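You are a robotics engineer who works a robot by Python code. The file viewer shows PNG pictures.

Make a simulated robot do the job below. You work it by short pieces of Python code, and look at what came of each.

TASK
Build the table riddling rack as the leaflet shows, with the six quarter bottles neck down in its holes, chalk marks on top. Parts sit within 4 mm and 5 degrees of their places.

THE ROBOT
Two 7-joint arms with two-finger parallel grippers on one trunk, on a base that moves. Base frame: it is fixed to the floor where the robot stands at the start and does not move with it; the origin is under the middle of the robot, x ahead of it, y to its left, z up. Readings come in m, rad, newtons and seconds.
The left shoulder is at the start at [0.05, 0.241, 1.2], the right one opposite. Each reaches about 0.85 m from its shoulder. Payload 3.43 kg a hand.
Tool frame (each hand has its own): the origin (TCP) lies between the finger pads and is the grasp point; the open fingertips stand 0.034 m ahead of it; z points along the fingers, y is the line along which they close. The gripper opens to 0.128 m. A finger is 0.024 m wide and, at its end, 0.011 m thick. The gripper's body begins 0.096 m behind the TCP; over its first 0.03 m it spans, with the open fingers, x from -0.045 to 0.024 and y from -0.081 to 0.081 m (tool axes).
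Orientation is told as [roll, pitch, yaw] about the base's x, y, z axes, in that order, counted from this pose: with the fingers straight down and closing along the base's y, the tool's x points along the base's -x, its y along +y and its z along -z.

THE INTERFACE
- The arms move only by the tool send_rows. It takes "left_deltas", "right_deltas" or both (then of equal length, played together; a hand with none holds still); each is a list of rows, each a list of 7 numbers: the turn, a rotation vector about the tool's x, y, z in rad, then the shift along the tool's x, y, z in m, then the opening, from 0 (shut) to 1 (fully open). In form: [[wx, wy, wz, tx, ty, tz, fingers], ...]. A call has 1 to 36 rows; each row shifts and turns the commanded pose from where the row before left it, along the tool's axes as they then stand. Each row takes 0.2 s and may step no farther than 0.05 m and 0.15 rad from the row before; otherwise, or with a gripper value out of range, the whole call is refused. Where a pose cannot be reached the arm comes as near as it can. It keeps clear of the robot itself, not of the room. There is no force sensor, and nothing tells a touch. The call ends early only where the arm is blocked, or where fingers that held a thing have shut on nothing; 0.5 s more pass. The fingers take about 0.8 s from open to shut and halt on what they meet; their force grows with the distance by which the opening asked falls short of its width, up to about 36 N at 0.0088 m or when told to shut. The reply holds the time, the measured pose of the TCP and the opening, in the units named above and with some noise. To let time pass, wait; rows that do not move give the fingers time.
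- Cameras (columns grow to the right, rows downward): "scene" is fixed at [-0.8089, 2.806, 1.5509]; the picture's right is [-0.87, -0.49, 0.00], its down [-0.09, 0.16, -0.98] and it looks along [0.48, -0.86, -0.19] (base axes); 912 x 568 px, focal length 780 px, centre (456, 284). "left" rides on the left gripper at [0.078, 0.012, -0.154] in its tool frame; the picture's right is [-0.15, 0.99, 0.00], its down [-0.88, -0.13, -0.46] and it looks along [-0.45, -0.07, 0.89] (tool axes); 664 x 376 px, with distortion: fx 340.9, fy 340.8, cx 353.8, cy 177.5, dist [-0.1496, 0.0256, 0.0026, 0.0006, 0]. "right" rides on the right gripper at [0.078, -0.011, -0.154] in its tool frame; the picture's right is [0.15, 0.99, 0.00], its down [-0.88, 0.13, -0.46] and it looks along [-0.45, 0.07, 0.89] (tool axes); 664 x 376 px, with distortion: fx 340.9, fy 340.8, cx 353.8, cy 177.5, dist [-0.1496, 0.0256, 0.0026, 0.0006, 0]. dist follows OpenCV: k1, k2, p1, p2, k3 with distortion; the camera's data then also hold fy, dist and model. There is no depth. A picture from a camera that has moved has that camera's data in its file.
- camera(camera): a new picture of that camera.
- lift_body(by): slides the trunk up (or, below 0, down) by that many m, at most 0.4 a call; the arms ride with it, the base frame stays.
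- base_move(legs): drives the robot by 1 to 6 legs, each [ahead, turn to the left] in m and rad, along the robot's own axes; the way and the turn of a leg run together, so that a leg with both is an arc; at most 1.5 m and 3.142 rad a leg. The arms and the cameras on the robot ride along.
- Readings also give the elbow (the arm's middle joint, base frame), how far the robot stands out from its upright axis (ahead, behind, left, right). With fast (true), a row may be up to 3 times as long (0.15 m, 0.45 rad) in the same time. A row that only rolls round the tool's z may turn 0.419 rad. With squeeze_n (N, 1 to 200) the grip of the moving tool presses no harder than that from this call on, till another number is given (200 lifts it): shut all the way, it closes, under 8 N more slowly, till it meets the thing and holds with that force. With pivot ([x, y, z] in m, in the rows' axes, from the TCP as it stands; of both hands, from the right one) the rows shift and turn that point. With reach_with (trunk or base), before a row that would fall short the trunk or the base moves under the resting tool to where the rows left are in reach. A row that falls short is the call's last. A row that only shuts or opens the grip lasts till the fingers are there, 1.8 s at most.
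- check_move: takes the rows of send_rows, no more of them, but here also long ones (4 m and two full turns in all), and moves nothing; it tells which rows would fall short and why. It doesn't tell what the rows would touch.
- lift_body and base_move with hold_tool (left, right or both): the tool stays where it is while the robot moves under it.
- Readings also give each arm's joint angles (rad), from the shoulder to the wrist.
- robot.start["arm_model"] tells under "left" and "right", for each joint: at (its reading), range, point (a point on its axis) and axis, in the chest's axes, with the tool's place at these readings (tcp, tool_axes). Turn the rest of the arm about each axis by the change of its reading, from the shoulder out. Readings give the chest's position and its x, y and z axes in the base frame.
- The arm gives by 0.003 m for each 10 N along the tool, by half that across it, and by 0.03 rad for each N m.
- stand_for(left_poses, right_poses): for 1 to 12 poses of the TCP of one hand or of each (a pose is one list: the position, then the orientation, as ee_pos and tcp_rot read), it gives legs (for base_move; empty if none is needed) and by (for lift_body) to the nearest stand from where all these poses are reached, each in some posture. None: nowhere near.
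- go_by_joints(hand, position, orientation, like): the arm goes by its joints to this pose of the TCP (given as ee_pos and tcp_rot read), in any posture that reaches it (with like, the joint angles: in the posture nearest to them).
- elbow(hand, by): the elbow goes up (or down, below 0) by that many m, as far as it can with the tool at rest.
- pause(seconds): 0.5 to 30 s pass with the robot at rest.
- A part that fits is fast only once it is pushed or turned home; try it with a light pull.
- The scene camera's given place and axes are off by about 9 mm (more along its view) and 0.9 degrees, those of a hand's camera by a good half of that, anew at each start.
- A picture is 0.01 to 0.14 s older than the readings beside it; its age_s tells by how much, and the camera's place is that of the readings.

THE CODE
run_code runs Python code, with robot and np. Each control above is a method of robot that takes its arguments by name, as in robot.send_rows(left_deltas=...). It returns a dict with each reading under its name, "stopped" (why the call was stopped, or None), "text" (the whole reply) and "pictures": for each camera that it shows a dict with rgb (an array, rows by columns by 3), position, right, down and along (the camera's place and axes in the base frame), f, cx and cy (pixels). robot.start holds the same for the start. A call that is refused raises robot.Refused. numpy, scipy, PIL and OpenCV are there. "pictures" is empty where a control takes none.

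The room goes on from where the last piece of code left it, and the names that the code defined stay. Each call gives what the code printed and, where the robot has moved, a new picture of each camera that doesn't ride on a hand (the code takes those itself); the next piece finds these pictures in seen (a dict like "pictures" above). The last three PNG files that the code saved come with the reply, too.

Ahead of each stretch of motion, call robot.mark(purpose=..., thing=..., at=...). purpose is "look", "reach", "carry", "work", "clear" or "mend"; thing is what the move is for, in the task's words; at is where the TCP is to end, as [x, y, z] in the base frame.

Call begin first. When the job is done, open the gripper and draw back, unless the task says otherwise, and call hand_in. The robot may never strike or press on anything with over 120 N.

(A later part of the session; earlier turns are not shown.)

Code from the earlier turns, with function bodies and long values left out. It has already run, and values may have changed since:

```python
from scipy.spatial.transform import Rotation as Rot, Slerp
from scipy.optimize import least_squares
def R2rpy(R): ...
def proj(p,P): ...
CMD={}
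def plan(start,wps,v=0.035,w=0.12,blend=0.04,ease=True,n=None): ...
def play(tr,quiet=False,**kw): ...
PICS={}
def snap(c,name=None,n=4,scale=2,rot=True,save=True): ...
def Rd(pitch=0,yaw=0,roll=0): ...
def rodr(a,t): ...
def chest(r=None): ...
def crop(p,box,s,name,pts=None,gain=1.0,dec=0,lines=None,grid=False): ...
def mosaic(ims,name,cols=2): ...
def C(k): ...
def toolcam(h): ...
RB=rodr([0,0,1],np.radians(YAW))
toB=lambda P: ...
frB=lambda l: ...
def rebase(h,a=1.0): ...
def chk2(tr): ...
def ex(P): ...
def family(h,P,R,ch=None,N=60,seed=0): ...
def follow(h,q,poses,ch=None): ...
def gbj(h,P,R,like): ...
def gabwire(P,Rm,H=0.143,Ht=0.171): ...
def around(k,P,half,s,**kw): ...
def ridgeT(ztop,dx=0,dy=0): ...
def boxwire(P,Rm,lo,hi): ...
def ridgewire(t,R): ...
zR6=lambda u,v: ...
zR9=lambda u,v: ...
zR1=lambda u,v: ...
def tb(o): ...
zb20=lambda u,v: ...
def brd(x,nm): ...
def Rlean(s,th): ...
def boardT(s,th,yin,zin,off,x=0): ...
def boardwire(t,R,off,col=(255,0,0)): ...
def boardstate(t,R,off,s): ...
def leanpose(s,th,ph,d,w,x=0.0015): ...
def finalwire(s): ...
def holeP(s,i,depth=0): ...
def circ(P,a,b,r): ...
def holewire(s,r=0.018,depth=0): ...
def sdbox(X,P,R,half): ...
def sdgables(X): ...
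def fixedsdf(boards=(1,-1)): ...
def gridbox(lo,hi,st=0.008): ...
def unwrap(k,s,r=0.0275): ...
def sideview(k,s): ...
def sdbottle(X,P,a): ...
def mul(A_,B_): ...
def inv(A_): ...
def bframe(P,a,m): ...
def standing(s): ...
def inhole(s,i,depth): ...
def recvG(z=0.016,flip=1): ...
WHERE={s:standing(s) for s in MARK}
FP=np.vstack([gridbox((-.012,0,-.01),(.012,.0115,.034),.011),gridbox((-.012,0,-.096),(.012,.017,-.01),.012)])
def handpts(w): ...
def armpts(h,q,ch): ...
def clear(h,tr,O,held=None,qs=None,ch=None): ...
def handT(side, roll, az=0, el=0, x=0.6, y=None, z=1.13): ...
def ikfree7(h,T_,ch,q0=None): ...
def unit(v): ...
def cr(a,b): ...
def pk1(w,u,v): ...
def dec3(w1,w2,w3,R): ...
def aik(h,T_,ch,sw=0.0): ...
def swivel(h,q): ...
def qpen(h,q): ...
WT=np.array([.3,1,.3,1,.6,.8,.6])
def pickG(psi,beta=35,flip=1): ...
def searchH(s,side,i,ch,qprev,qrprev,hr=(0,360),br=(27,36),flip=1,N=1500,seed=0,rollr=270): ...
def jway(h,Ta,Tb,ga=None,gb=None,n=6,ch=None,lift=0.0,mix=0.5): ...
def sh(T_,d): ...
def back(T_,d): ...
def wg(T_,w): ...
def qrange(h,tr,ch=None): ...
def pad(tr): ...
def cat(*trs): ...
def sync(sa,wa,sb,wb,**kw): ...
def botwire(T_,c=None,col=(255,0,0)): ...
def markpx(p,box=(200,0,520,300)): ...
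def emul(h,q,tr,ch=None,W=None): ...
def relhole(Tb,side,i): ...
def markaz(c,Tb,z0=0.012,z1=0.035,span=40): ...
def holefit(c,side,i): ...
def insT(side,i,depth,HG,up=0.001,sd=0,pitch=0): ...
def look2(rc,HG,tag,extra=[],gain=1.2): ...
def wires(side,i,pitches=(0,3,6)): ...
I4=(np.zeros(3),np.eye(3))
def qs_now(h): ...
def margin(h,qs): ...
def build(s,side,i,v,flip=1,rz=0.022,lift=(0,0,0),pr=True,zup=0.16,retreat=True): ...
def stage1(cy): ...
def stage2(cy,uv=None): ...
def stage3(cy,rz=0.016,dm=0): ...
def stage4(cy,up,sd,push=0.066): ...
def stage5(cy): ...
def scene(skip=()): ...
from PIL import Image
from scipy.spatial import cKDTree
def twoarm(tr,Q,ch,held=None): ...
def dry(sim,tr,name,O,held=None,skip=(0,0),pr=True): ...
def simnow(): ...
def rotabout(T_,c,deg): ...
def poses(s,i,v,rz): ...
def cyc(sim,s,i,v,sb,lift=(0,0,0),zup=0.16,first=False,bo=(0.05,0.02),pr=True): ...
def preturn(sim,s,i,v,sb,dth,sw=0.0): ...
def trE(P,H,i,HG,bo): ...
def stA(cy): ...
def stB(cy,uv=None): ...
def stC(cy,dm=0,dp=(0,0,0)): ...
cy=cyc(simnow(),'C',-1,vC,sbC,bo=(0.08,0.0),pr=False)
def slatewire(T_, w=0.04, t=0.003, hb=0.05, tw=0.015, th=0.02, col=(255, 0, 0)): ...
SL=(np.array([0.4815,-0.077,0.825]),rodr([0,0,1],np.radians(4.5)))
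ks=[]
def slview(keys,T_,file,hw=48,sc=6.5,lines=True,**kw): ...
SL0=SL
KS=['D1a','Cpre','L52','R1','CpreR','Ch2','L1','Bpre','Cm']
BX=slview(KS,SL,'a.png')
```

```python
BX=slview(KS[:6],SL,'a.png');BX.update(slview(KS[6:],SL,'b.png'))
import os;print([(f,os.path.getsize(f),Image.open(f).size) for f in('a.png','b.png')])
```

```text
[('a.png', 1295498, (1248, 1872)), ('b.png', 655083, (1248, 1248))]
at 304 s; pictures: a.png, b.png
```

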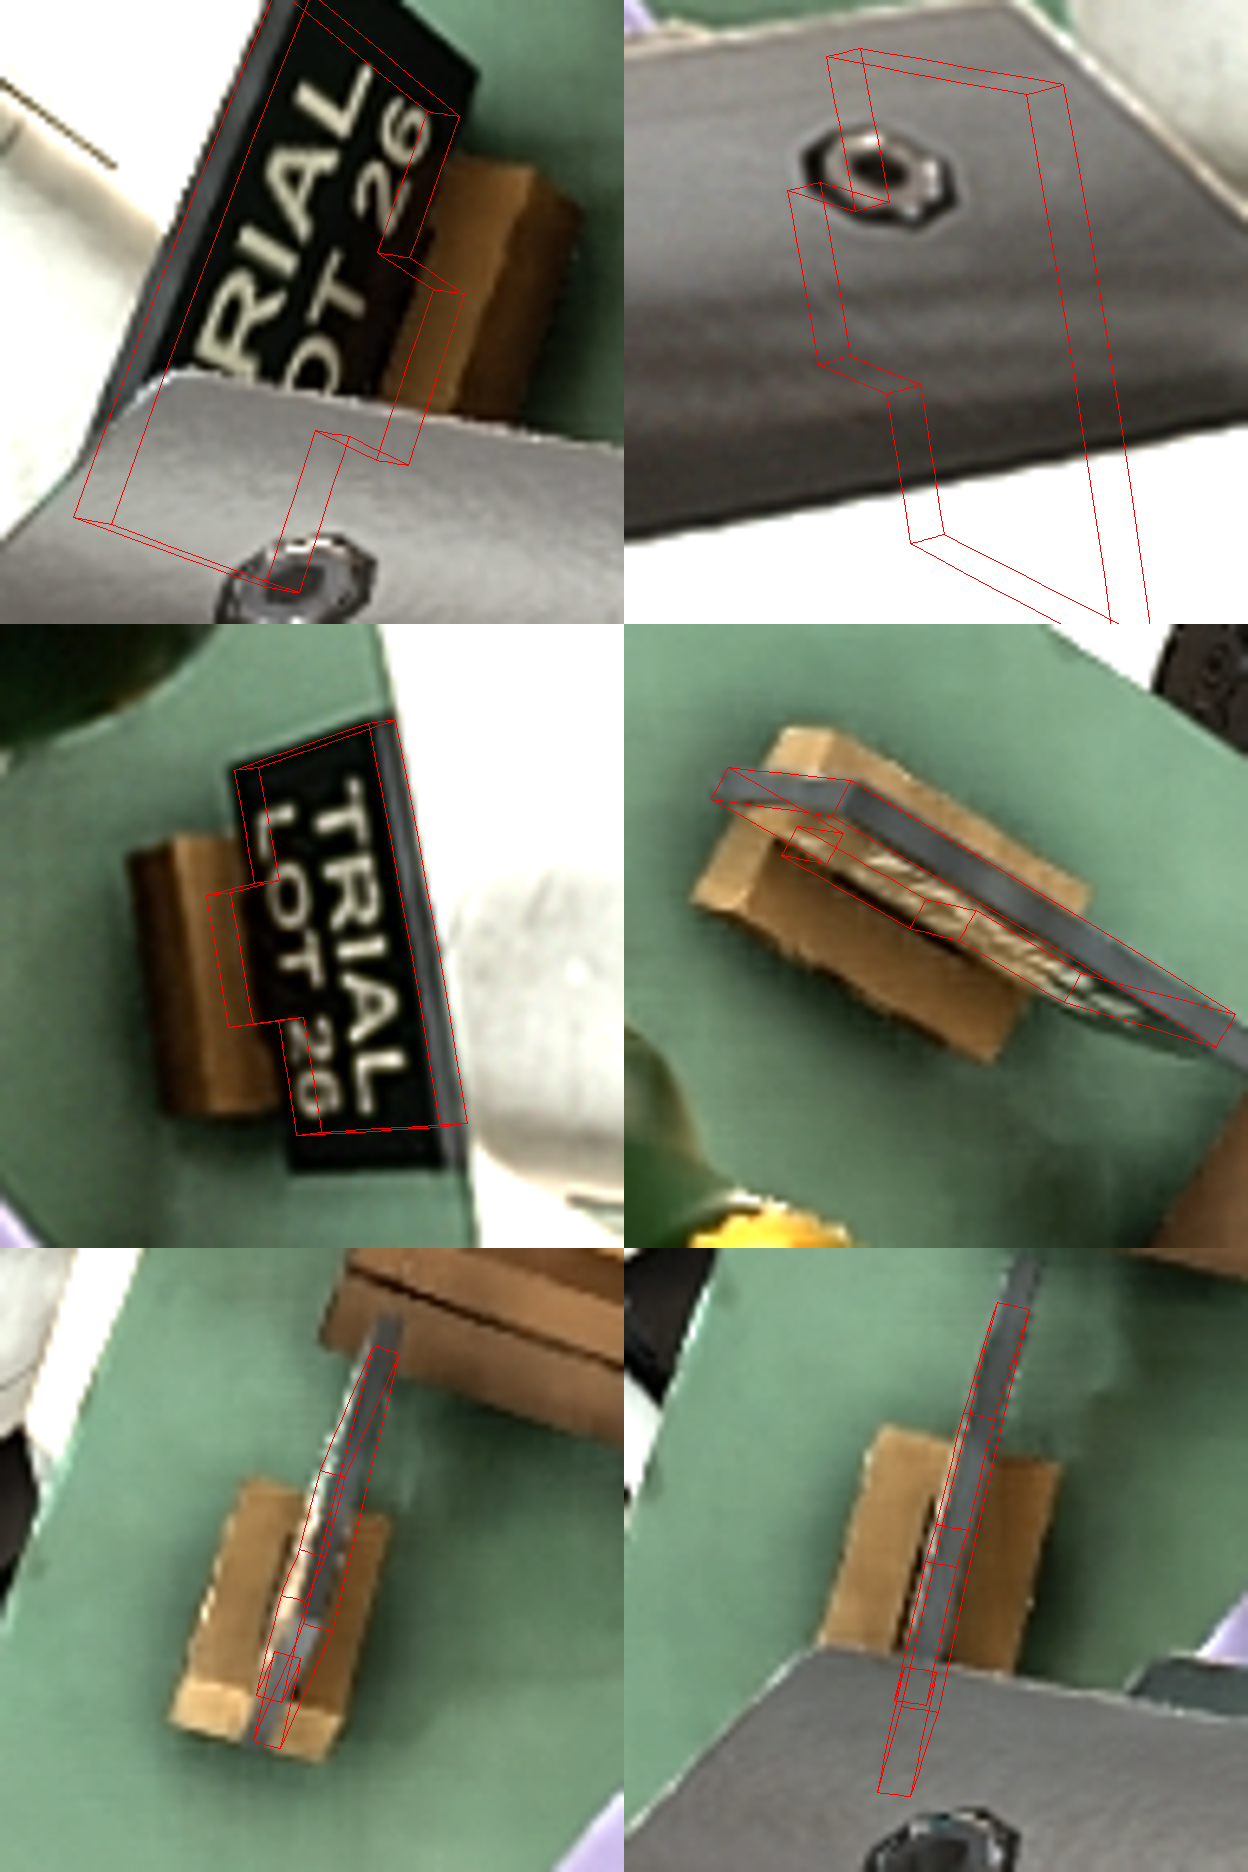

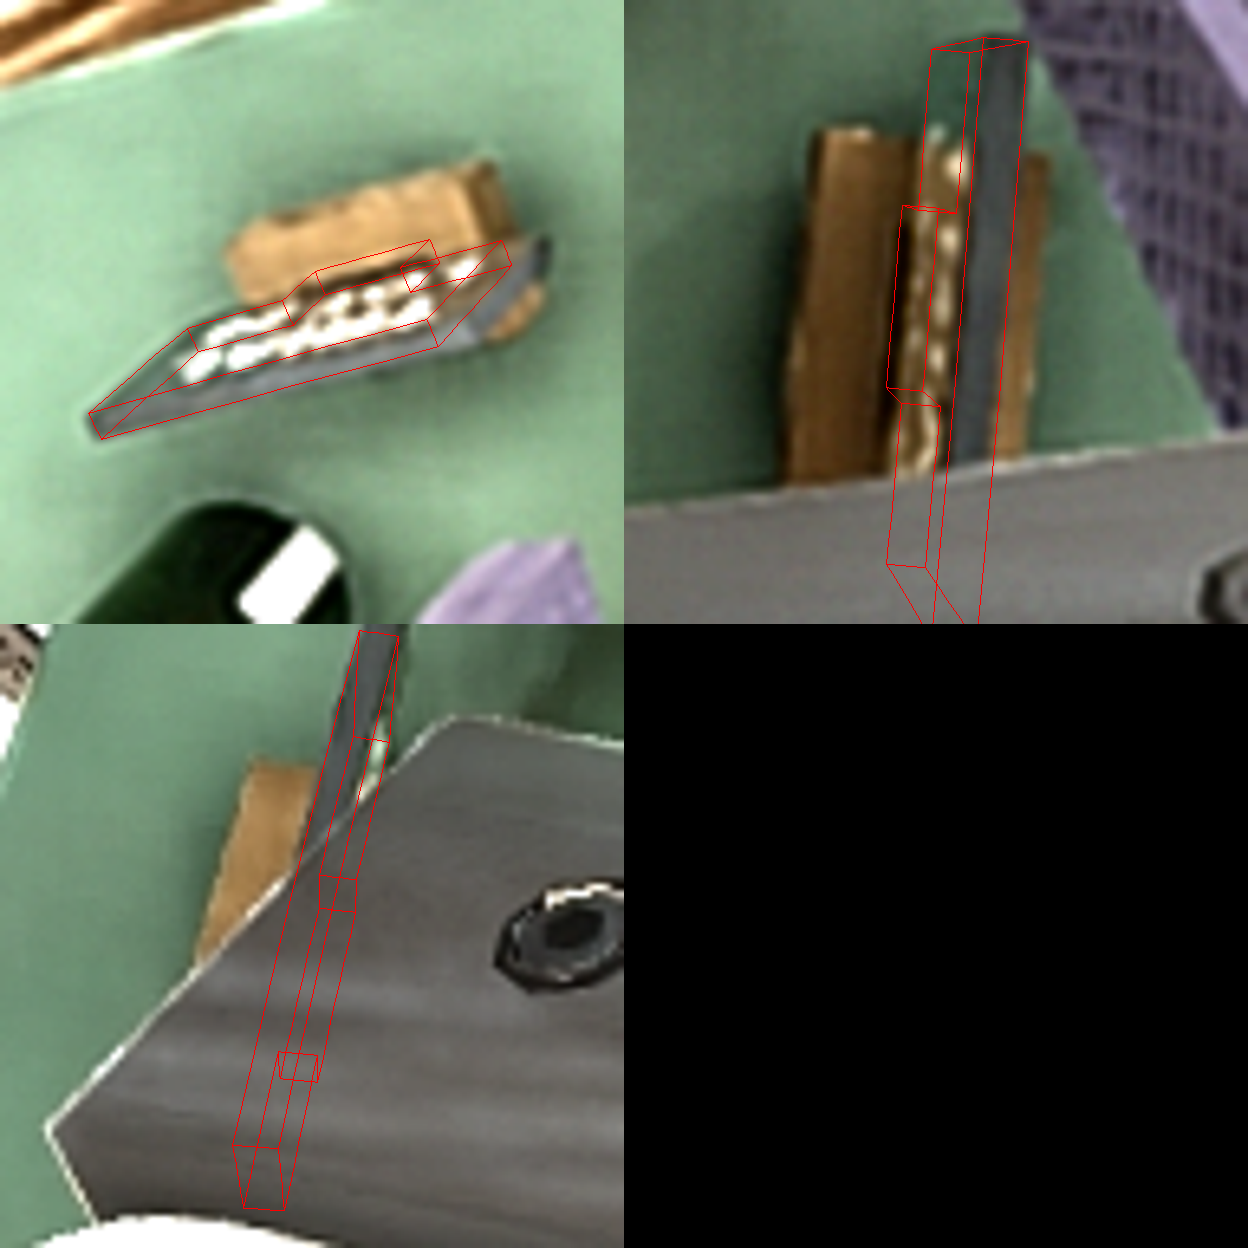

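```python
def px(k,u,v): return np.array(BX[k])+(np.array([u%624,v%624])+0.5)/6.5-0.5
# (picture, u, v, sx, sy, top?)
OB=[('D1a',482,73,1,1,0),('L52',227,766,1,-1,0),('L52',288,1171,1,1,0),('L52',392,712,-1,-1,1),('L52',468,1172,-1,1,1),
('R1',728,773,-1,-1,0),('R1',713,801,1,-1,0),('R1',858,782,-1,-1,1),('R1',840,813,1,-1,1),
('CpreR',393,1317,0,1,1),('CpreR',318,1622,0,-1,1),('CpreR',256,1743,0,-1,0),
('L1',93,426,0,-1,1),('L1',468,328,0,1,1),('L1',546,250,0,1,0),('Bpre',1007,42,0,-1,1)]
def slT(x): return np.array(x[:3]),Rot.from_euler('xyz',x[3:6]).as_matrix()
def res(x):
    T_=slT(x);o=[]
    for k,u,v,sx,sy,t in OB: o+=list(proj(C(k),np.array([T_[0]+T_[1]@[sx*.003,sy*x[6],t*x[7]]]))[0]-px(k,u,v))
    return np.r_[o,x[3]*30,x[4]*30]
f=least_squares(res,[.481,-.072,.824,0,0,.075,.045,.05]);print(f.x[:3],np.degrees(f.x[3:6]),f.x[6:],f.fun.round(1))
SL=slT(f.x);SW,SH=f.x[6:]
slview(['D1a','L35','L52','R1','CpreR','Ch2'],SL,'a.png',w=SW,hb=SH)
print([k for k in PICS])
```

```text
[ 0.4819 -0.0727  0.8241] [-0.2537 -0.4078  3.7095] [0.0441 0.0517] [ 0.6  0.2  0.7  0.7  0.9  0.5  1.1  1.3  0.5 -0.7 -0.2 -0.7 -0.5 -0.2 -0.3 -0.2 -0.5  0.4  0.8  0.8 -0.   0.1  1.6  0.4 -0.   0.1  0.5  0.  -0.3
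 -0.4  0.3 -0.1 -0.1 -0.2]
['L1', 'L2', 'L0', 'R0', 'S', 'S2', 'R1', 'L3', 'L4', 'L5', 'L6', 'L7', 'L8', 'L9', 'L10', 'scene', 'L11', 'L12', 'L13', 'L14', 'L15', 'L16', 'L17', 'L18', 'L19', 'L20', 'R2', 'L21', 'R3', 'L22', 'R4', 'R5', 'R6', 'R7', 'L23', 'R8', 'L24', 'L25', 'R9', 'L26', 'R10', 'L27', 'R11', 'L28', 'L29', 'R12', 'L30', 'R13', 'L31', 'R14', 'L32', 'R15', 'L33', 'L34', 'L35', 'R16', 'R17', 'L36', 'R18', 'R20', 'R21', 'R22', 'L40', 'R23', 'L41', 'L42', 'A1a', 'A1b', 'A2a', 'A2b', 'A3a', 'A3b', 'A4a', 'A4b', 'Epre', 'Eg', 'Eh1', 'Eh2', 'Em', 'E1a', 'E1b', 'E2a', 'E2b', 'E5', 'Fpre', 'Fg', 'Fh1', 'Fh2', 'Fm', 'F1a', 'F1b', 'F2a', 'F2b', 'F5', 'F5b', 'L50', 'L51', 'R51', 'L52', 'R52', 'Dpre', 'DpreR', 'Dg', 'Dh1', 'Dh2', 'Dm', 'D1a', 'D1b', 'D2a', 'D2b', 'D5', 'Bpre', 'BpreR', 'Bg', 'Bh1', 'Bh2', 'Bm', 'B1a', 'B1b', 'B2a', 'B2b', 'B5', 'Cpre', 'CpreR', 'Cg', 'Ch1', 'Ch2', 'Cm', 'C1a', 'C1b', 'C2a', 'C2b', 'C5']
at 304 s; pictures: a.png
```

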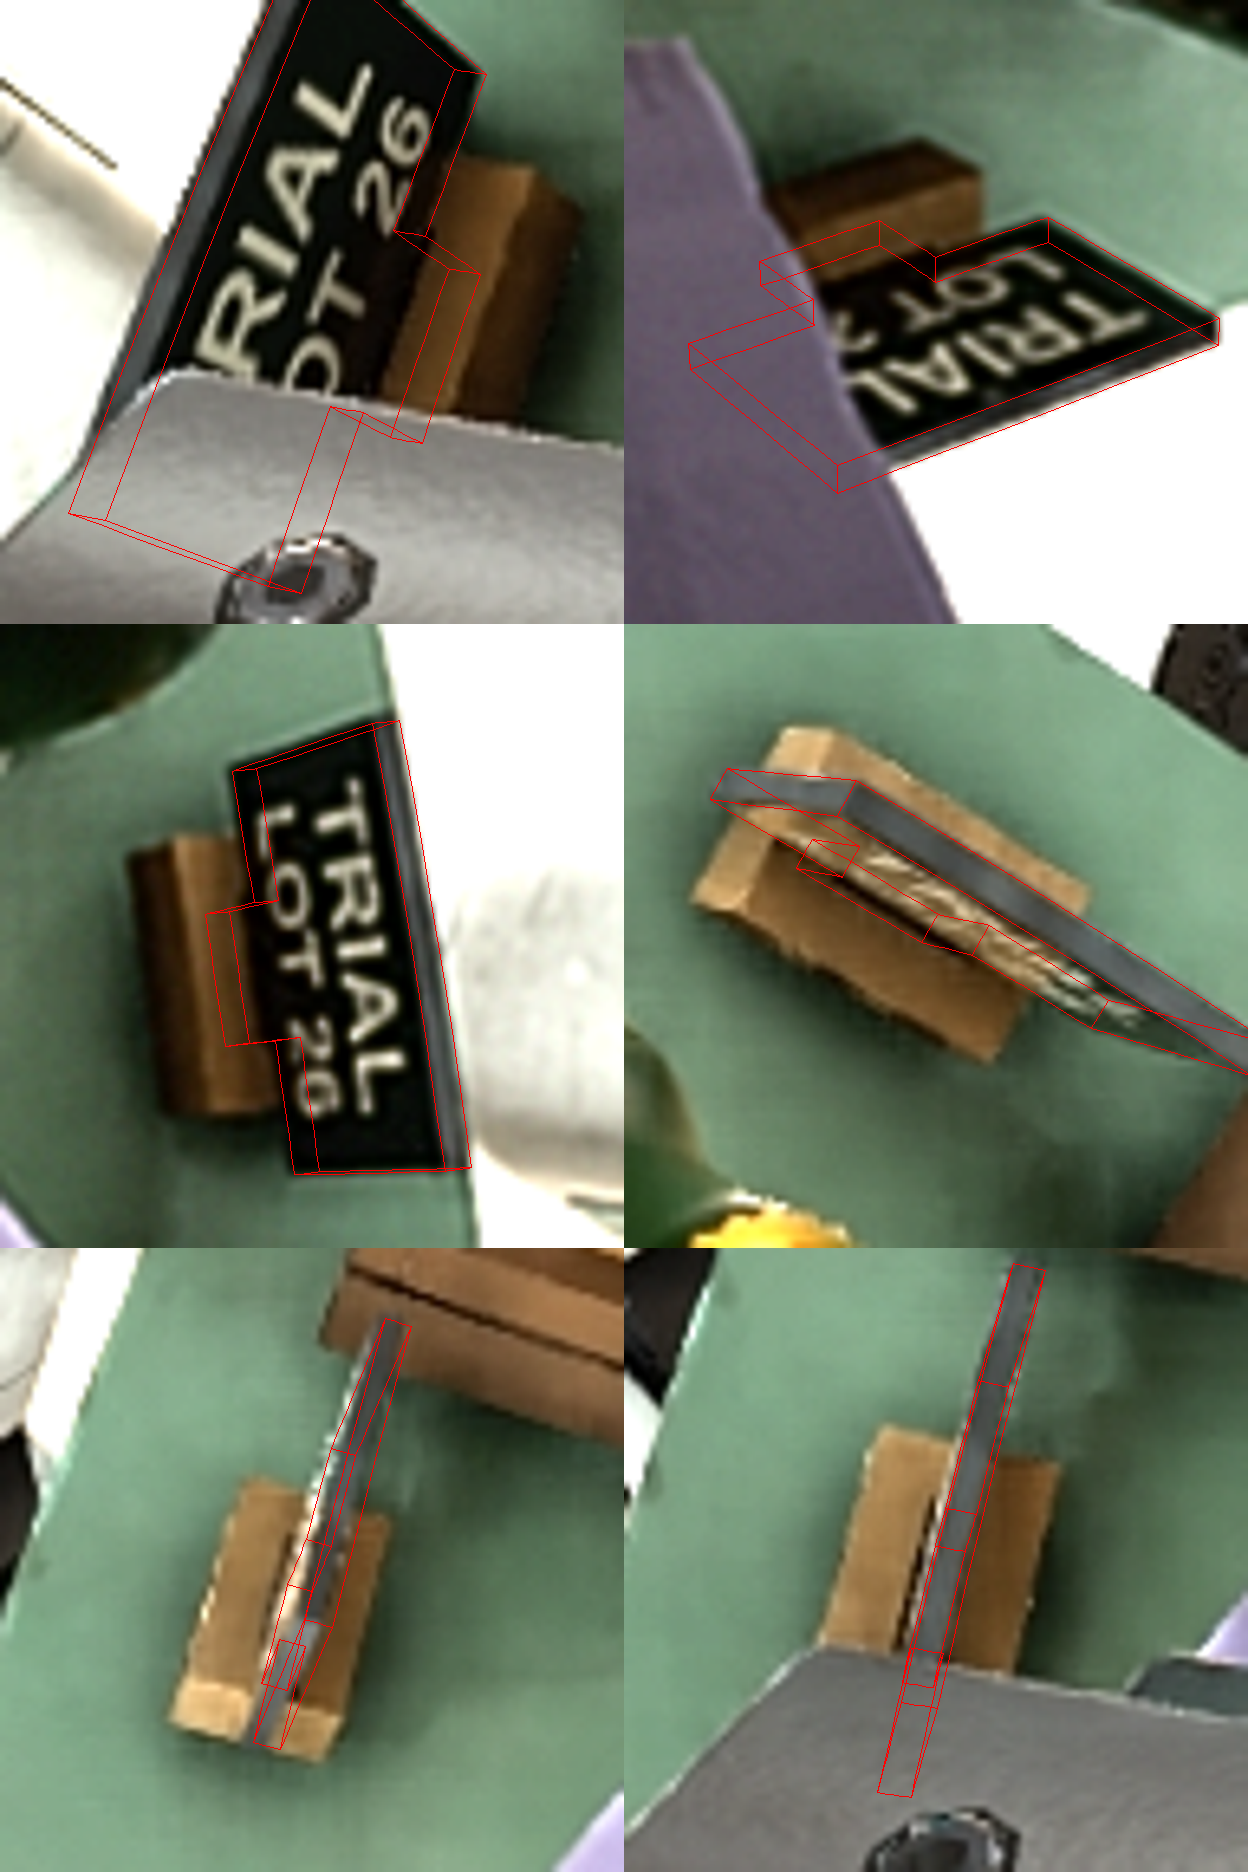

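```python
SL=(np.array([0.4816,-0.0727,0.8245]),rodr([0,0,1],np.radians(3.8)));SW,SH=0.045,0.05
SLOT=(np.array([0.6156,0.2063,0.9952]),RB)
print(frB([0,0,0.1656]))
GS=(np.array([0,-0.02,0.049]),Rd(12,-90));print(GS[1].round(2))
Tg=mul(SL,GS);Ts=mul(SLOT,GS);ch=chest()
P=CMD['right'];b=back(P,0.062)
wR=[b,(np.array([0.53,-0.11,1.0]),Rd(40,-86.3),0.045/.128),wg(sh(Tg,[0,-0.012,0.075]),0.032),wg(sh(Tg,[0,-0.008,0.05]),0.03)]
tR1=plan(P,wR,v=0.03,w=0.11,blend=0.025);tR2=plan(tR1[-1],[wg(Tg,0.022)],v=0.02)
w3=[sh(Tg,[0,0,0.035]),sh(Tg,[0,0.01,0.19]),sh(Tg,[0.035,0.1,0.26]),sh(Ts,[0,-0.01,0.075]),sh(Ts,[0,0,0.032])]
tR3=plan(tR2[-1],w3,v=0.04,blend=0.04);tR4=plan(tR3[-1],[Ts])
allR=tR1+tR2+tR3+tR4;QR=emul('right',qs_now('right'),allR);O=scene(('slate',))
print(len(tR1),len(tR2),len(tR3),margin('right',QR),QR[len(tR1+tR2)].round(2),QR[-1].round(2))
print(clear('right',allR[5:],O,None,QR[5:]))
SP=np.array([[0,y,z] for y in np.linspace(-.045,.045,10) for z in(0,.025,.05)]+[[0,y,-.022] for y in(-.015,0,.015)])
iG=inv(GS);d=[min((float(f(mul(p,iG)[0]+SP@mul(p,iG)[1].T).min()),k) for k,f in O.items()) for p in tR3];print([(round(a,3),k) for a,k in d])
# left hand: nearest posture that is clear and sees the slot
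RP=cKDTree(np.vstack([p[0]+handpts(0.05)@p[1].T for p in tR3[6:]+tR4]+[p[0]+np.array([[0,0,z] for z in(-.25,-.28,-.31)])@p[1].T+[dx,dy,0] for p in tR3[6:]+tR4 for dx,dy in((.05,0),(0,.05),(.035,.035))]))
c0=C('C1b');T0=(c0['tcp'],c0['R'])
import cv2
mask=np.zeros((376,664),np.uint8)
for sg in(1,-1):
    f_=(FP+[0,0.0425,0])*[1,sg,1];uv=proj(c0,T0[0]+f_[f_[:,2]>-0.06]@T0[1].T);cv2.fillConvexPoly(mask,cv2.convexHull(uv.astype(np.int32)),1)
cv2.fillConvexPoly(mask,np.array([[0,295],[664,212],[664,376],[0,376]],np.int32),1);mask[:3]=1;mask[:,:30]=1;mask[:,-30:]=1
DT=cv2.distanceTransform(1-mask,cv2.DIST_L2,3)-cv2.distanceTransform(mask,cv2.DIST_L2,3)
TP=SLOT[0]+np.array([[0,y,z] for y in(-.02,0,.02) for z in(0,.03)])@RB.T
q0=qs_now('left')
def costL(x,ret=False):
    T_=(x[:3],Rot.from_rotvec(x[3:]).as_matrix()@T0[1]);q=aik('left',T_,ch,-0.05)
    if q is None: return 1e3
    X=T_[0]+handpts(0.085)[::3]@T_[1].T;A=armpts('left',q,ch)
    cl=min(min(f(X).min(),f(A).min()-.05) for f in O.values());dr=min(RP.query(X)[0].min(),RP.query(A)[0].min()-.05)
    loc=(TP-T_[0])@T_[1];W_=T0[0]+loc@T0[1].T;dd=W_-c0['position'];cs=(dd@c0['along']/np.linalg.norm(dd,axis=1)).min()
    if cs<0.68: vis=-100-300*(0.68-cs)
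    else:
        uv=proj(c0,W_);uc=np.clip(uv,[0,0],[663,375]);vis=(DT[uc[:,1].astype(int),uc[:,0].astype(int)]-np.abs(uv-uc).sum(1)).min()
    cam=T_[0]+T_[1]@[.078,.012,-.154];dv=cam-SLOT[0];D=np.linalg.norm(dv);fx=abs(dv@RB[:,0])/D
    c=np.abs(q-q0)@WT+qpen('left',q)+100*max(0,.09-cl)+100*max(0,.06-dr)+0.05*max(0,12-vis)+10*max(0,.68-fx)+10*max(0,D-.3)
    return (c,T_,q,cl,dr,vis,dv) if ret else c
rs=np.random.RandomState(1);best=[]
for t in range(4):
    x=np.r_[.78,.25,1.13,rs.randn(3)*.6];c=costL(x)
    for k in range(1200):
        y=x+rs.randn(6)*[.03,.03,.02,.15,.15,.15]*(1 if k<600 else .3);cy_=costL(y)
        if cy_<c: x,c=y,cy_
    o=costL(x,True);best.append(o);print(round(c,2),o[1][0].round(3),np.degrees(R2rpy(o[1][1])).round(0),o[2].round(2),np.round(o[3:6],3),o[6].round(2))
print(q0)
```

```text
[0.6156 0.2063 0.9952]
[[-0.    1.    0.  ]
 [ 0.98  0.   -0.21]
 [-0.21  0.   -0.98]]
22 5 16 [0.92 0.   0.81 0.38 1.   0.   2.05] [ 1.41  0.2  -1.73  2.09 -1.83  1.69 -0.16] [ 1.92 -0.4  -1.6   0.84 -1.3   1.73 -0.48]
{'hand': (0.006, 'ridge', 40), 'arm': (0.065, 'bottleC', 21)}
[(0.016, 'table'), (0.043, 'table'), (0.049, 'bottleC'), (0.042, 'bottleC'), (0.042, 'bottleC'), (0.04, 'bottleC'), (0.036, 'bottleC'), (0.042, 'bottleC'), (0.056, 'bottleC'), (0.071, 'bottleC'), (0.084, 'board-1'), (0.064, 'ridge'), (0.049, 'ridge'), (0.039, 'ridge'), (0.015, 'ridge'), (0.003, 'ridge')]
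3.17 [0.771 0.285 1.108] [  14.  -29. -148.] [ 2.3   1.36 -2.11  1.43 -0.89  1.77  1.22] [ 0.091  0.069 12.415] [0.26 0.18 0.21]
4.22 [0.824 0.233 1.111] [16. 70. 94.] [ 1.37  1.36 -1.34  1.18 -0.39  1.55 -1.45] [ 0.091  0.063 11.46 ] [0.23 0.14 0.24]
1.62 [0.814 0.225 1.124] [  29.  -65. -129.] [ 1.44  1.46 -1.39  1.36 -0.41  1.4   1.47] [ 0.09   0.061 28.65 ] [0.25 0.18 0.12]
1.57 [0.81  0.228 1.145] [  62.  -39. -151.] [ 1.48  1.69 -1.4   1.7  -0.47  1.02  1.09] [ 0.092  0.062 13.37 ] [0.23 0.19 0.16]
[ 1.464  1.377 -1.365  1.962 -0.312  0.983  1.854]
at 304 s; pictures: none, as the robot has not moved
```

```python
GS=(np.array([0,-0.026,0.046]),Rd(30,-90))
Tg=mul(SL,GS);Ts=mul(SLOT,GS)
P=CMD['right'];b=back(P,0.062)
wR=[b,(np.array([0.535,-0.11,1.005]),Rd(46,-86.3),0.048/.128),wg(sh(Tg,[0.002,-0.016,0.08]),0.032),wg(sh(Tg,[0,-0.012,0.058]),0.03)]
tR1=plan(P,wR,v=0.026,w=0.11,blend=0.025);tR2=plan(tR1[-1],[wg(Tg,0.022)],v=0.02)
w3=[sh(Tg,[0,0,0.035]),sh(Tg,[0,0.01,0.18]),sh(Tg,[0.035,0.1,0.25]),sh(Ts,[0,-0.01,0.08]),sh(Ts,[0,0,0.036])]
tR3=plan(tR2[-1],w3,v=0.04,blend=0.04);tR4=plan(tR3[-1],[Ts])
TL=best[2][1]
PL=CMD['left'];tL1=plan(PL,jway('left',PL,TL,PL[2],PL[2],n=3),v=0.025,w=0.1)
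sim=simnow()
dry(sim,{'right':tR1,'left':tL1},'reach',scene(),skip=(0,5));dry(sim,{'right':tR2},'down',O);dry(sim,{'right':tR3},'carry',O);dry(sim,{'right':tR4},'insert',O)
iG=inv(GS);d=[min((float(f(mul(p,iG)[0]+SP@mul(p,iG)[1].T).min()),k) for k,f in O.items()) for p in tR3];print([(round(a,3),k) for a,k in d])
print([round(float(sdbottle(P[0]+handpts(P[2]*.128)@P[1].T,WHERE[s_][0],WHERE[s_][1][:,2]).min()),3) for s_ in 'CB' for P in tR1])
chk2(cat({'right':tR1,'left':tL1},{'right':tR2+tR3+tR4}))
```

```text
reach 23 rows; two-arm (0.104, 'hh', 0)
    l [ 1.43  1.46 -1.38  1.37 -0.41  1.4   1.48] marg 0.57 q6 0.99 dq 0.07  {'hand': (0.083, 'ridge', 3), 'arm': (0.136, 'bottleF', 0)}
    r [ 1.63 -0.01 -1.83  2.03 -1.65  1.83 -0.04] marg 0.0 q6 1.21 dq 0.09  {'hand': (0.01, 'bottleC', 0), 'arm': (0.089, 'bottleC', 17)}
down 5 rows; two-arm (0.248, 'aa', 0)
    r [ 1.52 -0.07 -1.95  1.94 -1.77  1.76 -0.01] marg 0.18 q6 1.76 dq 0.04  {'hand': (-0.023, 'bottleC', 4), 'arm': (0.043, 'bottleC', 4)}
carry 16 rows; two-arm (0.052, 'Rhand-Larm', 15)
    r [ 2.03 -0.4  -1.62  0.7  -1.32  1.98 -0.51] marg 0.0 q6 1.78 dq 0.19 ERR {'hand': (-0.017, 'bottleC', 0), 'arm': (0.053, 'bottleC', 0)}
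insert 4 rows; two-arm (0.053, 'Rhand-Larm', 0)
    r [ 1.88 -0.4  -1.64  0.75 -1.44  1.97 -0.45] marg 0.0 q6 1.97 dq 0.05 ERR {'hand': (0.011, 'ridge', 3), 'arm': (0.242, 'bottleB', 3)}
[(0.016, 'table'), (0.042, 'table'), (0.049, 'bottleC'), (0.042, 'bottleC'), (0.042, 'bottleC'), (0.037, 'bottleC'), (0.031, 'bottleC'), (0.035, 'bottleC'), (0.05, 'bottleC'), (0.067, 'bottleC'), (0.08, 'board-1'), (0.062, 'ridge'), (0.051, 'ridge'), (0.042, 'ridge'), (0.019, 'ridge'), (0.007, 'ridge')]
[0.003, 0.004, 0.003, 0.002, 0.006, 0.01, 0.014, 0.018, 0.022, 0.027, 0.032, 0.038, 0.044, 0.05, 0.055, 0.059, 0.062, 0.054, 0.039, 0.033, 0.03, 0.022, 0.016, 0.005, 0.011, 0.011, 0.013, 0.015, 0.019, 0.023, 0.028, 0.033, 0.039, 0.045, 0.051, 0.057, 0.062, 0.066, 0.068, 0.067, 0.056, 0.043, 0.043, 0.047, 0.045, 0.043]
48 right hand would fall short: row 28, 29, 30, 31, 32, 33, 34, 35, 36 (row 28: the arm would meet the robot's body; short by 0.037 m and 0.0 rad; no clear posture reaches the last pose from here; with reach_with the robot looks for a place from which the rows are in reach)
at 304 s; pictures: scene
```

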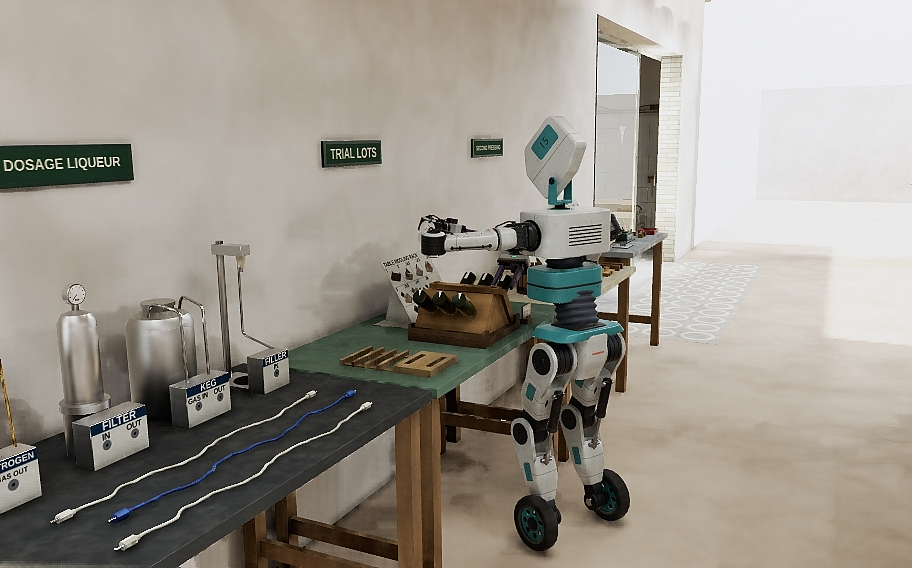

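```python
GS=(np.array([0,-0.025,0.046]),Rd(-25,-90));print(GS[1].round(2),CMD['right'][1].round(2))
Tg=mul(SL,GS);Ts=mul(SLOT,GS)
P=CMD['right'];b=back(P,0.07)
wR=[b,(np.array([0.535,-0.112,1.005]),Rd(-45,-86.3),0.048/.128),wg(sh(Tg,[0.002,-0.016,0.08]),0.032),wg(sh(Tg,[0,-0.012,0.058]),0.03)]
tR1=plan(P,wR,v=0.026,w=0.11,blend=0.018);tR2=plan(tR1[-1],[wg(Tg,0.022)],v=0.02)
w3=[sh(Tg,[0,0,0.035]),sh(Tg,[0,0.01,0.18]),sh(Tg,[0.05,0.1,0.25]),sh(Ts,[0,-0.01,0.08]),sh(Ts,[0,0,0.036])]
tR3=plan(tR2[-1],w3,v=0.04,blend=0.04);tR4=plan(tR3[-1],[Ts])
sim=simnow()
dry(sim,{'right':tR1,'left':tL1},'reach',scene(),skip=(0,5));dry(sim,{'right':tR2},'down',O);dry(sim,{'right':tR3},'carry',O);dry(sim,{'right':tR4},'insert',O)
iG=inv(GS);d=[min((float(f(mul(p,iG)[0]+SP@mul(p,iG)[1].T).min()),k) for k,f in O.items()) for p in tR3];print([(round(a,3),k) for a,k in d])
print([round(float(sdbottle(P[0]+handpts(P[2]*.128)@P[1].T,WHERE[s_][0],WHERE[s_][1][:,2]).min()),3) for s_ in 'CB' for P in tR1])
chk2(cat({'right':tR1,'left':tL1},{'right':tR2+tR3+tR4}))
```

```text
[[-0.    1.   -0.  ]
 [ 0.91  0.    0.42]
 [ 0.42  0.   -0.91]] [[-0.03  1.   -0.05]
 [ 0.54  0.06  0.84]
 [ 0.84 -0.   -0.54]]
reach 12 rows; two-arm (0.104, 'hh', 0)
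    l [ 1.43  1.46 -1.38  1.37 -0.41  1.4   1.48] marg 0.57 q6 0.99 dq 0.07  {'hand': (0.083, 'ridge', 3), 'arm': (0.136, 'bottleF', 0)}
    r [ 1.08  0.7  -1.23  2.16 -1.6   1.44 -0.69] marg 0.35 q6 1.21 dq 0.1  {'hand': (0.013, 'slate', 5), 'arm': (0.191, 'bottleC', 5)}
down 5 rows; two-arm (0.353, 'hh', 2)
    r [ 0.98  0.67 -1.32  2.11 -1.74  1.35 -0.74] marg 0.36 q6 1.35 dq 0.05  {'hand': (0.035, 'table', 4), 'arm': (0.15, 'bottleC', 4)}
carry 16 rows; two-arm (0.089, 'hh', 15)
    r [ 1.58 -0.37 -1.26  1.21 -1.47  1.47 -0.47] marg 0.03 q6 1.37 dq 0.15  {'hand': (0.039, 'ridge', 15), 'arm': (0.156, 'bottleC', 0)}
insert 4 rows; two-arm (0.068, 'hh', 3)
    r [ 1.52 -0.36 -1.32  1.24 -1.51  1.42 -0.48] marg 0.03 q6 1.42 dq 0.02  {'hand': (0.003, 'ridge', 3), 'arm': (0.163, 'bottleC', 3)}
[(0.016, 'table'), (0.042, 'table'), (0.049, 'bottleC'), (0.042, 'bottleC'), (0.042, 'bottleC'), (0.036, 'bottleC'), (0.026, 'bottleC'), (0.028, 'bottleC'), (0.044, 'bottleC'), (0.064, 'bottleC'), (0.081, 'board-1'), (0.064, 'ridge'), (0.051, 'ridge'), (0.042, 'ridge'), (0.019, 'ridge'), (0.007, 'ridge')]
[0.003, 0.004, 0.004, 0.017, 0.034, 0.043, 0.043, 0.05, 0.065, 0.071, 0.073, 0.005, 0.011, 0.011, 0.023, 0.043, 0.063, 0.078, 0.096, 0.114, 0.117, 0.112]
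37 right hand would fall short: row 30, 31, 32, 33, 34, 35, 36 (row 30: the arm would meet the robot's body; short by 0.012 m and 0.0 rad; no clear posture reaches the last pose from here; it does with the tool turned by [0.017, -0.244, -0.105] rad about the base axes; with reach_with the robot looks for a place from which the rows are in reach)
at 304 s; pictures: scene
```

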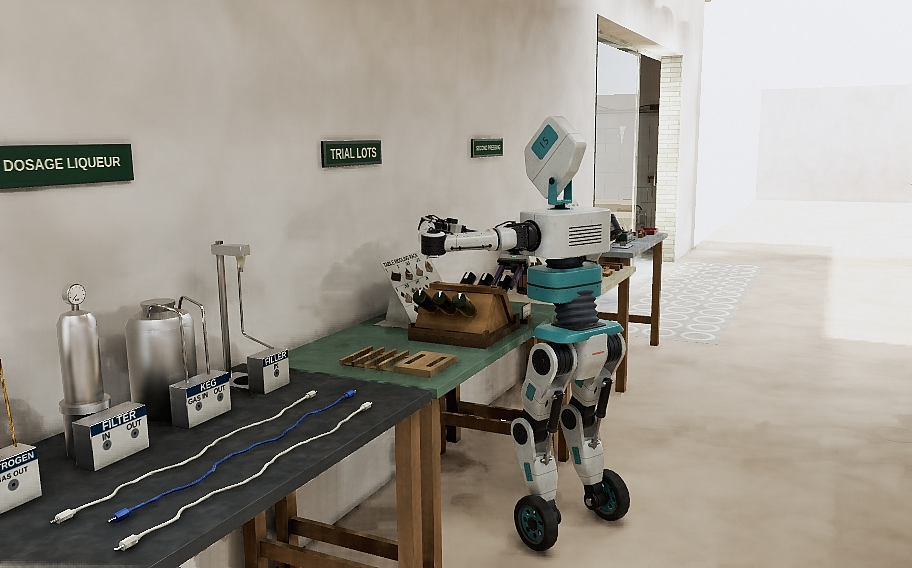

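```python
def slplan(pitch,dy,dz):
    global GS,Tg,Ts,tR1,tR2,tR3,tR4,w3
    GS=(np.array([0,dy,dz]),Rd(pitch,-90));Tg=mul(SL,GS);Ts=mul(SLOT,GS)
    P=CMD['right'];b=back(P,0.07);pre=sh(Tg,[0,-0.028,0.048])
    wR=[b,(np.array([0.54,-0.115,1.005]),Rd((pitch-57)/2,-86.3),0.048/.128),wg(sh(pre,[0.004,0.0,0.022]),0.032),wg(pre,0.03)]
    tR1=plan(P,wR,v=0.026,w=0.11,blend=0.018);tR2=plan(tR1[-1],[wg(Tg,0.022)],v=0.02)
    w3=[sh(Tg,[0,0,0.035]),sh(Tg,[0,0.005,0.185]),sh(Tg,[0.06,0.1,0.255]),sh(Ts,[0,-0.015,0.08]),sh(Ts,[0,0,0.036])]
    tR3=plan(tR2[-1],w3,v=0.04,blend=0.04);tR4=plan(tR3[-1],[Ts])
    sim=simnow()
    dry(sim,{'right':tR1,'left':tL1},'reach',scene(),skip=(0,5));dry(sim,{'right':tR2},'down',O);dry(sim,{'right':tR3},'carry',O);dry(sim,{'right':tR4},'insert',O)
    return chk2(cat({'right':tR1,'left':tL1},{'right':tR2+tR3+tR4+[list(sh(Ts,[0,0.01,0]))+[0]]}))
for a in((-40,-0.032,0.044),(-50,-0.038,0.042)): print(a);slplan(*a)
```

```text
(-40, -0.032, 0.044)
reach 12 rows; two-arm (0.104, 'hh', 0)
    l [ 1.43  1.46 -1.38  1.37 -0.41  1.4   1.48] marg 0.57 q6 0.99 dq 0.07  {'hand': (0.083, 'ridge', 3), 'arm': (0.136, 'bottleF', 0)}
    r [ 0.89  0.84 -1.1   2.04 -1.4   1.32 -1.04] marg 0.47 q6 1.21 dq 0.06  {'hand': (0.003, 'slate', 5), 'arm': (0.218, 'slate', 5)}
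down 5 rows; two-arm (0.39, 'hh', 4)
    r [ 0.81  0.77 -1.18  2.   -1.52  1.24 -1.04] marg 0.47 q6 1.24 dq 0.04  {'hand': (0.035, 'table', 4), 'arm': (0.187, 'bottleC', 4)}
carry 16 rows; two-arm (0.097, 'hh', 14)
    r [ 1.43 -0.21 -1.24  1.38 -1.43  1.29 -0.53] marg 0.19 q6 1.26 dq 0.12  {'hand': (0.039, 'ridge', 15), 'arm': (0.169, 'bottleC', 15)}
insert 4 rows; two-arm (0.084, 'hh', 3)
    r [ 1.37 -0.19 -1.29  1.39 -1.47  1.24 -0.55] marg 0.2 q6 1.24 dq 0.02  {'hand': (0.003, 'ridge', 3), 'arm': (0.142, 'bottleC', 3)}
38 every row is in reach
(-50, -0.038, 0.042)
reach 12 rows; two-arm (0.104, 'hh', 0)
    l [ 1.43  1.46 -1.38  1.37 -0.41  1.4   1.48] marg 0.57 q6 0.99 dq 0.07  {'hand': (0.083, 'ridge', 3), 'arm': (0.136, 'bottleF', 0)}
    r [ 0.78  0.87 -1.02  1.94 -1.25  1.3  -1.24] marg 0.56 q6 1.21 dq 0.05  {'hand': (0.003, 'slate', 5), 'arm': (0.215, 'table', 5)}
down 5 rows; two-arm (0.419, 'hh', 4)
    r [ 0.71  0.8  -1.09  1.9  -1.35  1.22 -1.26] marg 0.57 q6 1.22 dq 0.03  {'hand': (0.036, 'table', 4), 'arm': (0.169, 'table', 4)}
carry 16 rows; two-arm (0.099, 'hh', 14)
    r [ 1.33 -0.12 -1.22  1.45 -1.39  1.17 -0.61] marg 0.29 q6 1.17 dq 0.11  {'hand': (0.04, 'ridge', 15), 'arm': (0.153, 'bottleC', 15)}
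insert 4 rows; two-arm (0.098, 'hh', 3)
    r [ 1.26 -0.1  -1.26  1.45 -1.43  1.13 -0.65] marg 0.29 q6 1.13 dq 0.02  {'hand': (0.004, 'ridge', 3), 'arm': (0.123, 'bottleB', 3)}
38 every row is in reach
at 304 s; pictures: scene
```

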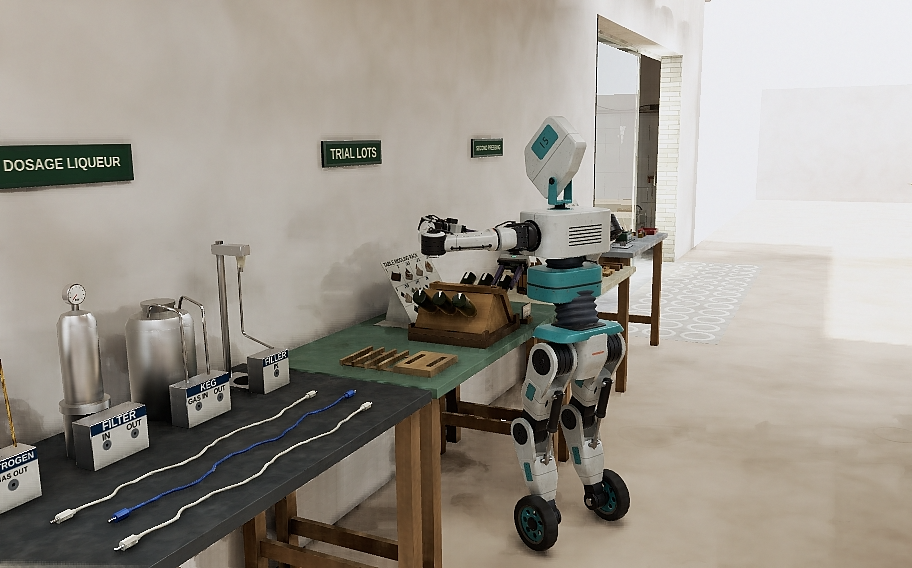

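```python
rebase('right',0.5)
if slplan(-42,-0.034,0.044):
    robot.mark(purpose='reach',thing='slate',at=[float(x) for x in Tg[0]])
    r=play({'right':tR1,'left':tL1})
    snap('right','S1r',save=False);snap('left','S1l',save=False)
    c=C('S1r');crop(c,(170,0,550,310),4,'a.png',lines=slatewire(SL,w=SW,hb=SH),gain=1.4)
    c=C('S1l');SLW=[(SLOT[0]+np.array([[a*.0035,b*.0155,0] for a,b in((1,1),(1,-1),(-1,-1),(-1,1),(1,1))])@RB.T,(0,255,255))]
    crop(c,(0,0,664,376),2.8,'b.png',lines=SLW,gain=1.1,dec=10)
```

```text
reach 12 rows; two-arm (0.105, 'hh', 0)
    l [ 1.43  1.46 -1.38  1.37 -0.41  1.4   1.48] marg 0.57 q6 0.99 dq 0.07  {'hand': (0.083, 'ridge', 3), 'arm': (0.136, 'bottleF', 0)}
    r [ 0.86  0.85 -1.08  2.02 -1.37  1.32 -1.08] marg 0.49 q6 1.21 dq 0.05  {'hand': (0.003, 'slate', 5), 'arm': (0.218, 'slate', 5)}
down 5 rows; two-arm (0.396, 'hh', 4)
    r [ 0.79  0.78 -1.16  1.98 -1.49  1.23 -1.09] marg 0.49 q6 1.23 dq 0.04  {'hand': (0.036, 'table', 4), 'arm': (0.193, 'bottleC', 4)}
carry 16 rows; two-arm (0.098, 'hh', 14)
    r [ 1.41 -0.19 -1.23  1.4  -1.43  1.26 -0.54] marg 0.22 q6 1.25 dq 0.11  {'hand': (0.039, 'ridge', 15), 'arm': (0.166, 'bottleC', 15)}
insert 4 rows; two-arm (0.087, 'hh', 3)
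    r [ 1.35 -0.17 -1.28  1.41 -1.46  1.22 -0.57] marg 0.22 q6 1.22 dq 0.02  {'hand': (0.003, 'ridge', 3), 'arm': (0.14, 'bottleC', 3)}
38 every row is in reach
right pos [ 0.4815 -0.1329  0.9172] rpy [  0.1  42.2 -86.1] grip 0.0295 err mm [-2.4  1.7  0.7] deg [ 0.18 -0.07  0.06] q [ 0.85  0.85 -1.07  2.03 -1.37  1.32 -1.08]
left pos [0.8152 0.226  1.1264] rpy [  28.   -65.4 -127.8] grip 0.0846 err mm [1.6 0.9 2.5] deg [0.23 0.3  0.12] q [ 1.38  1.46 -1.31  1.36 -0.43  1.42  1.49]
at 307 s; pictures: scene, a.png, b.png
```

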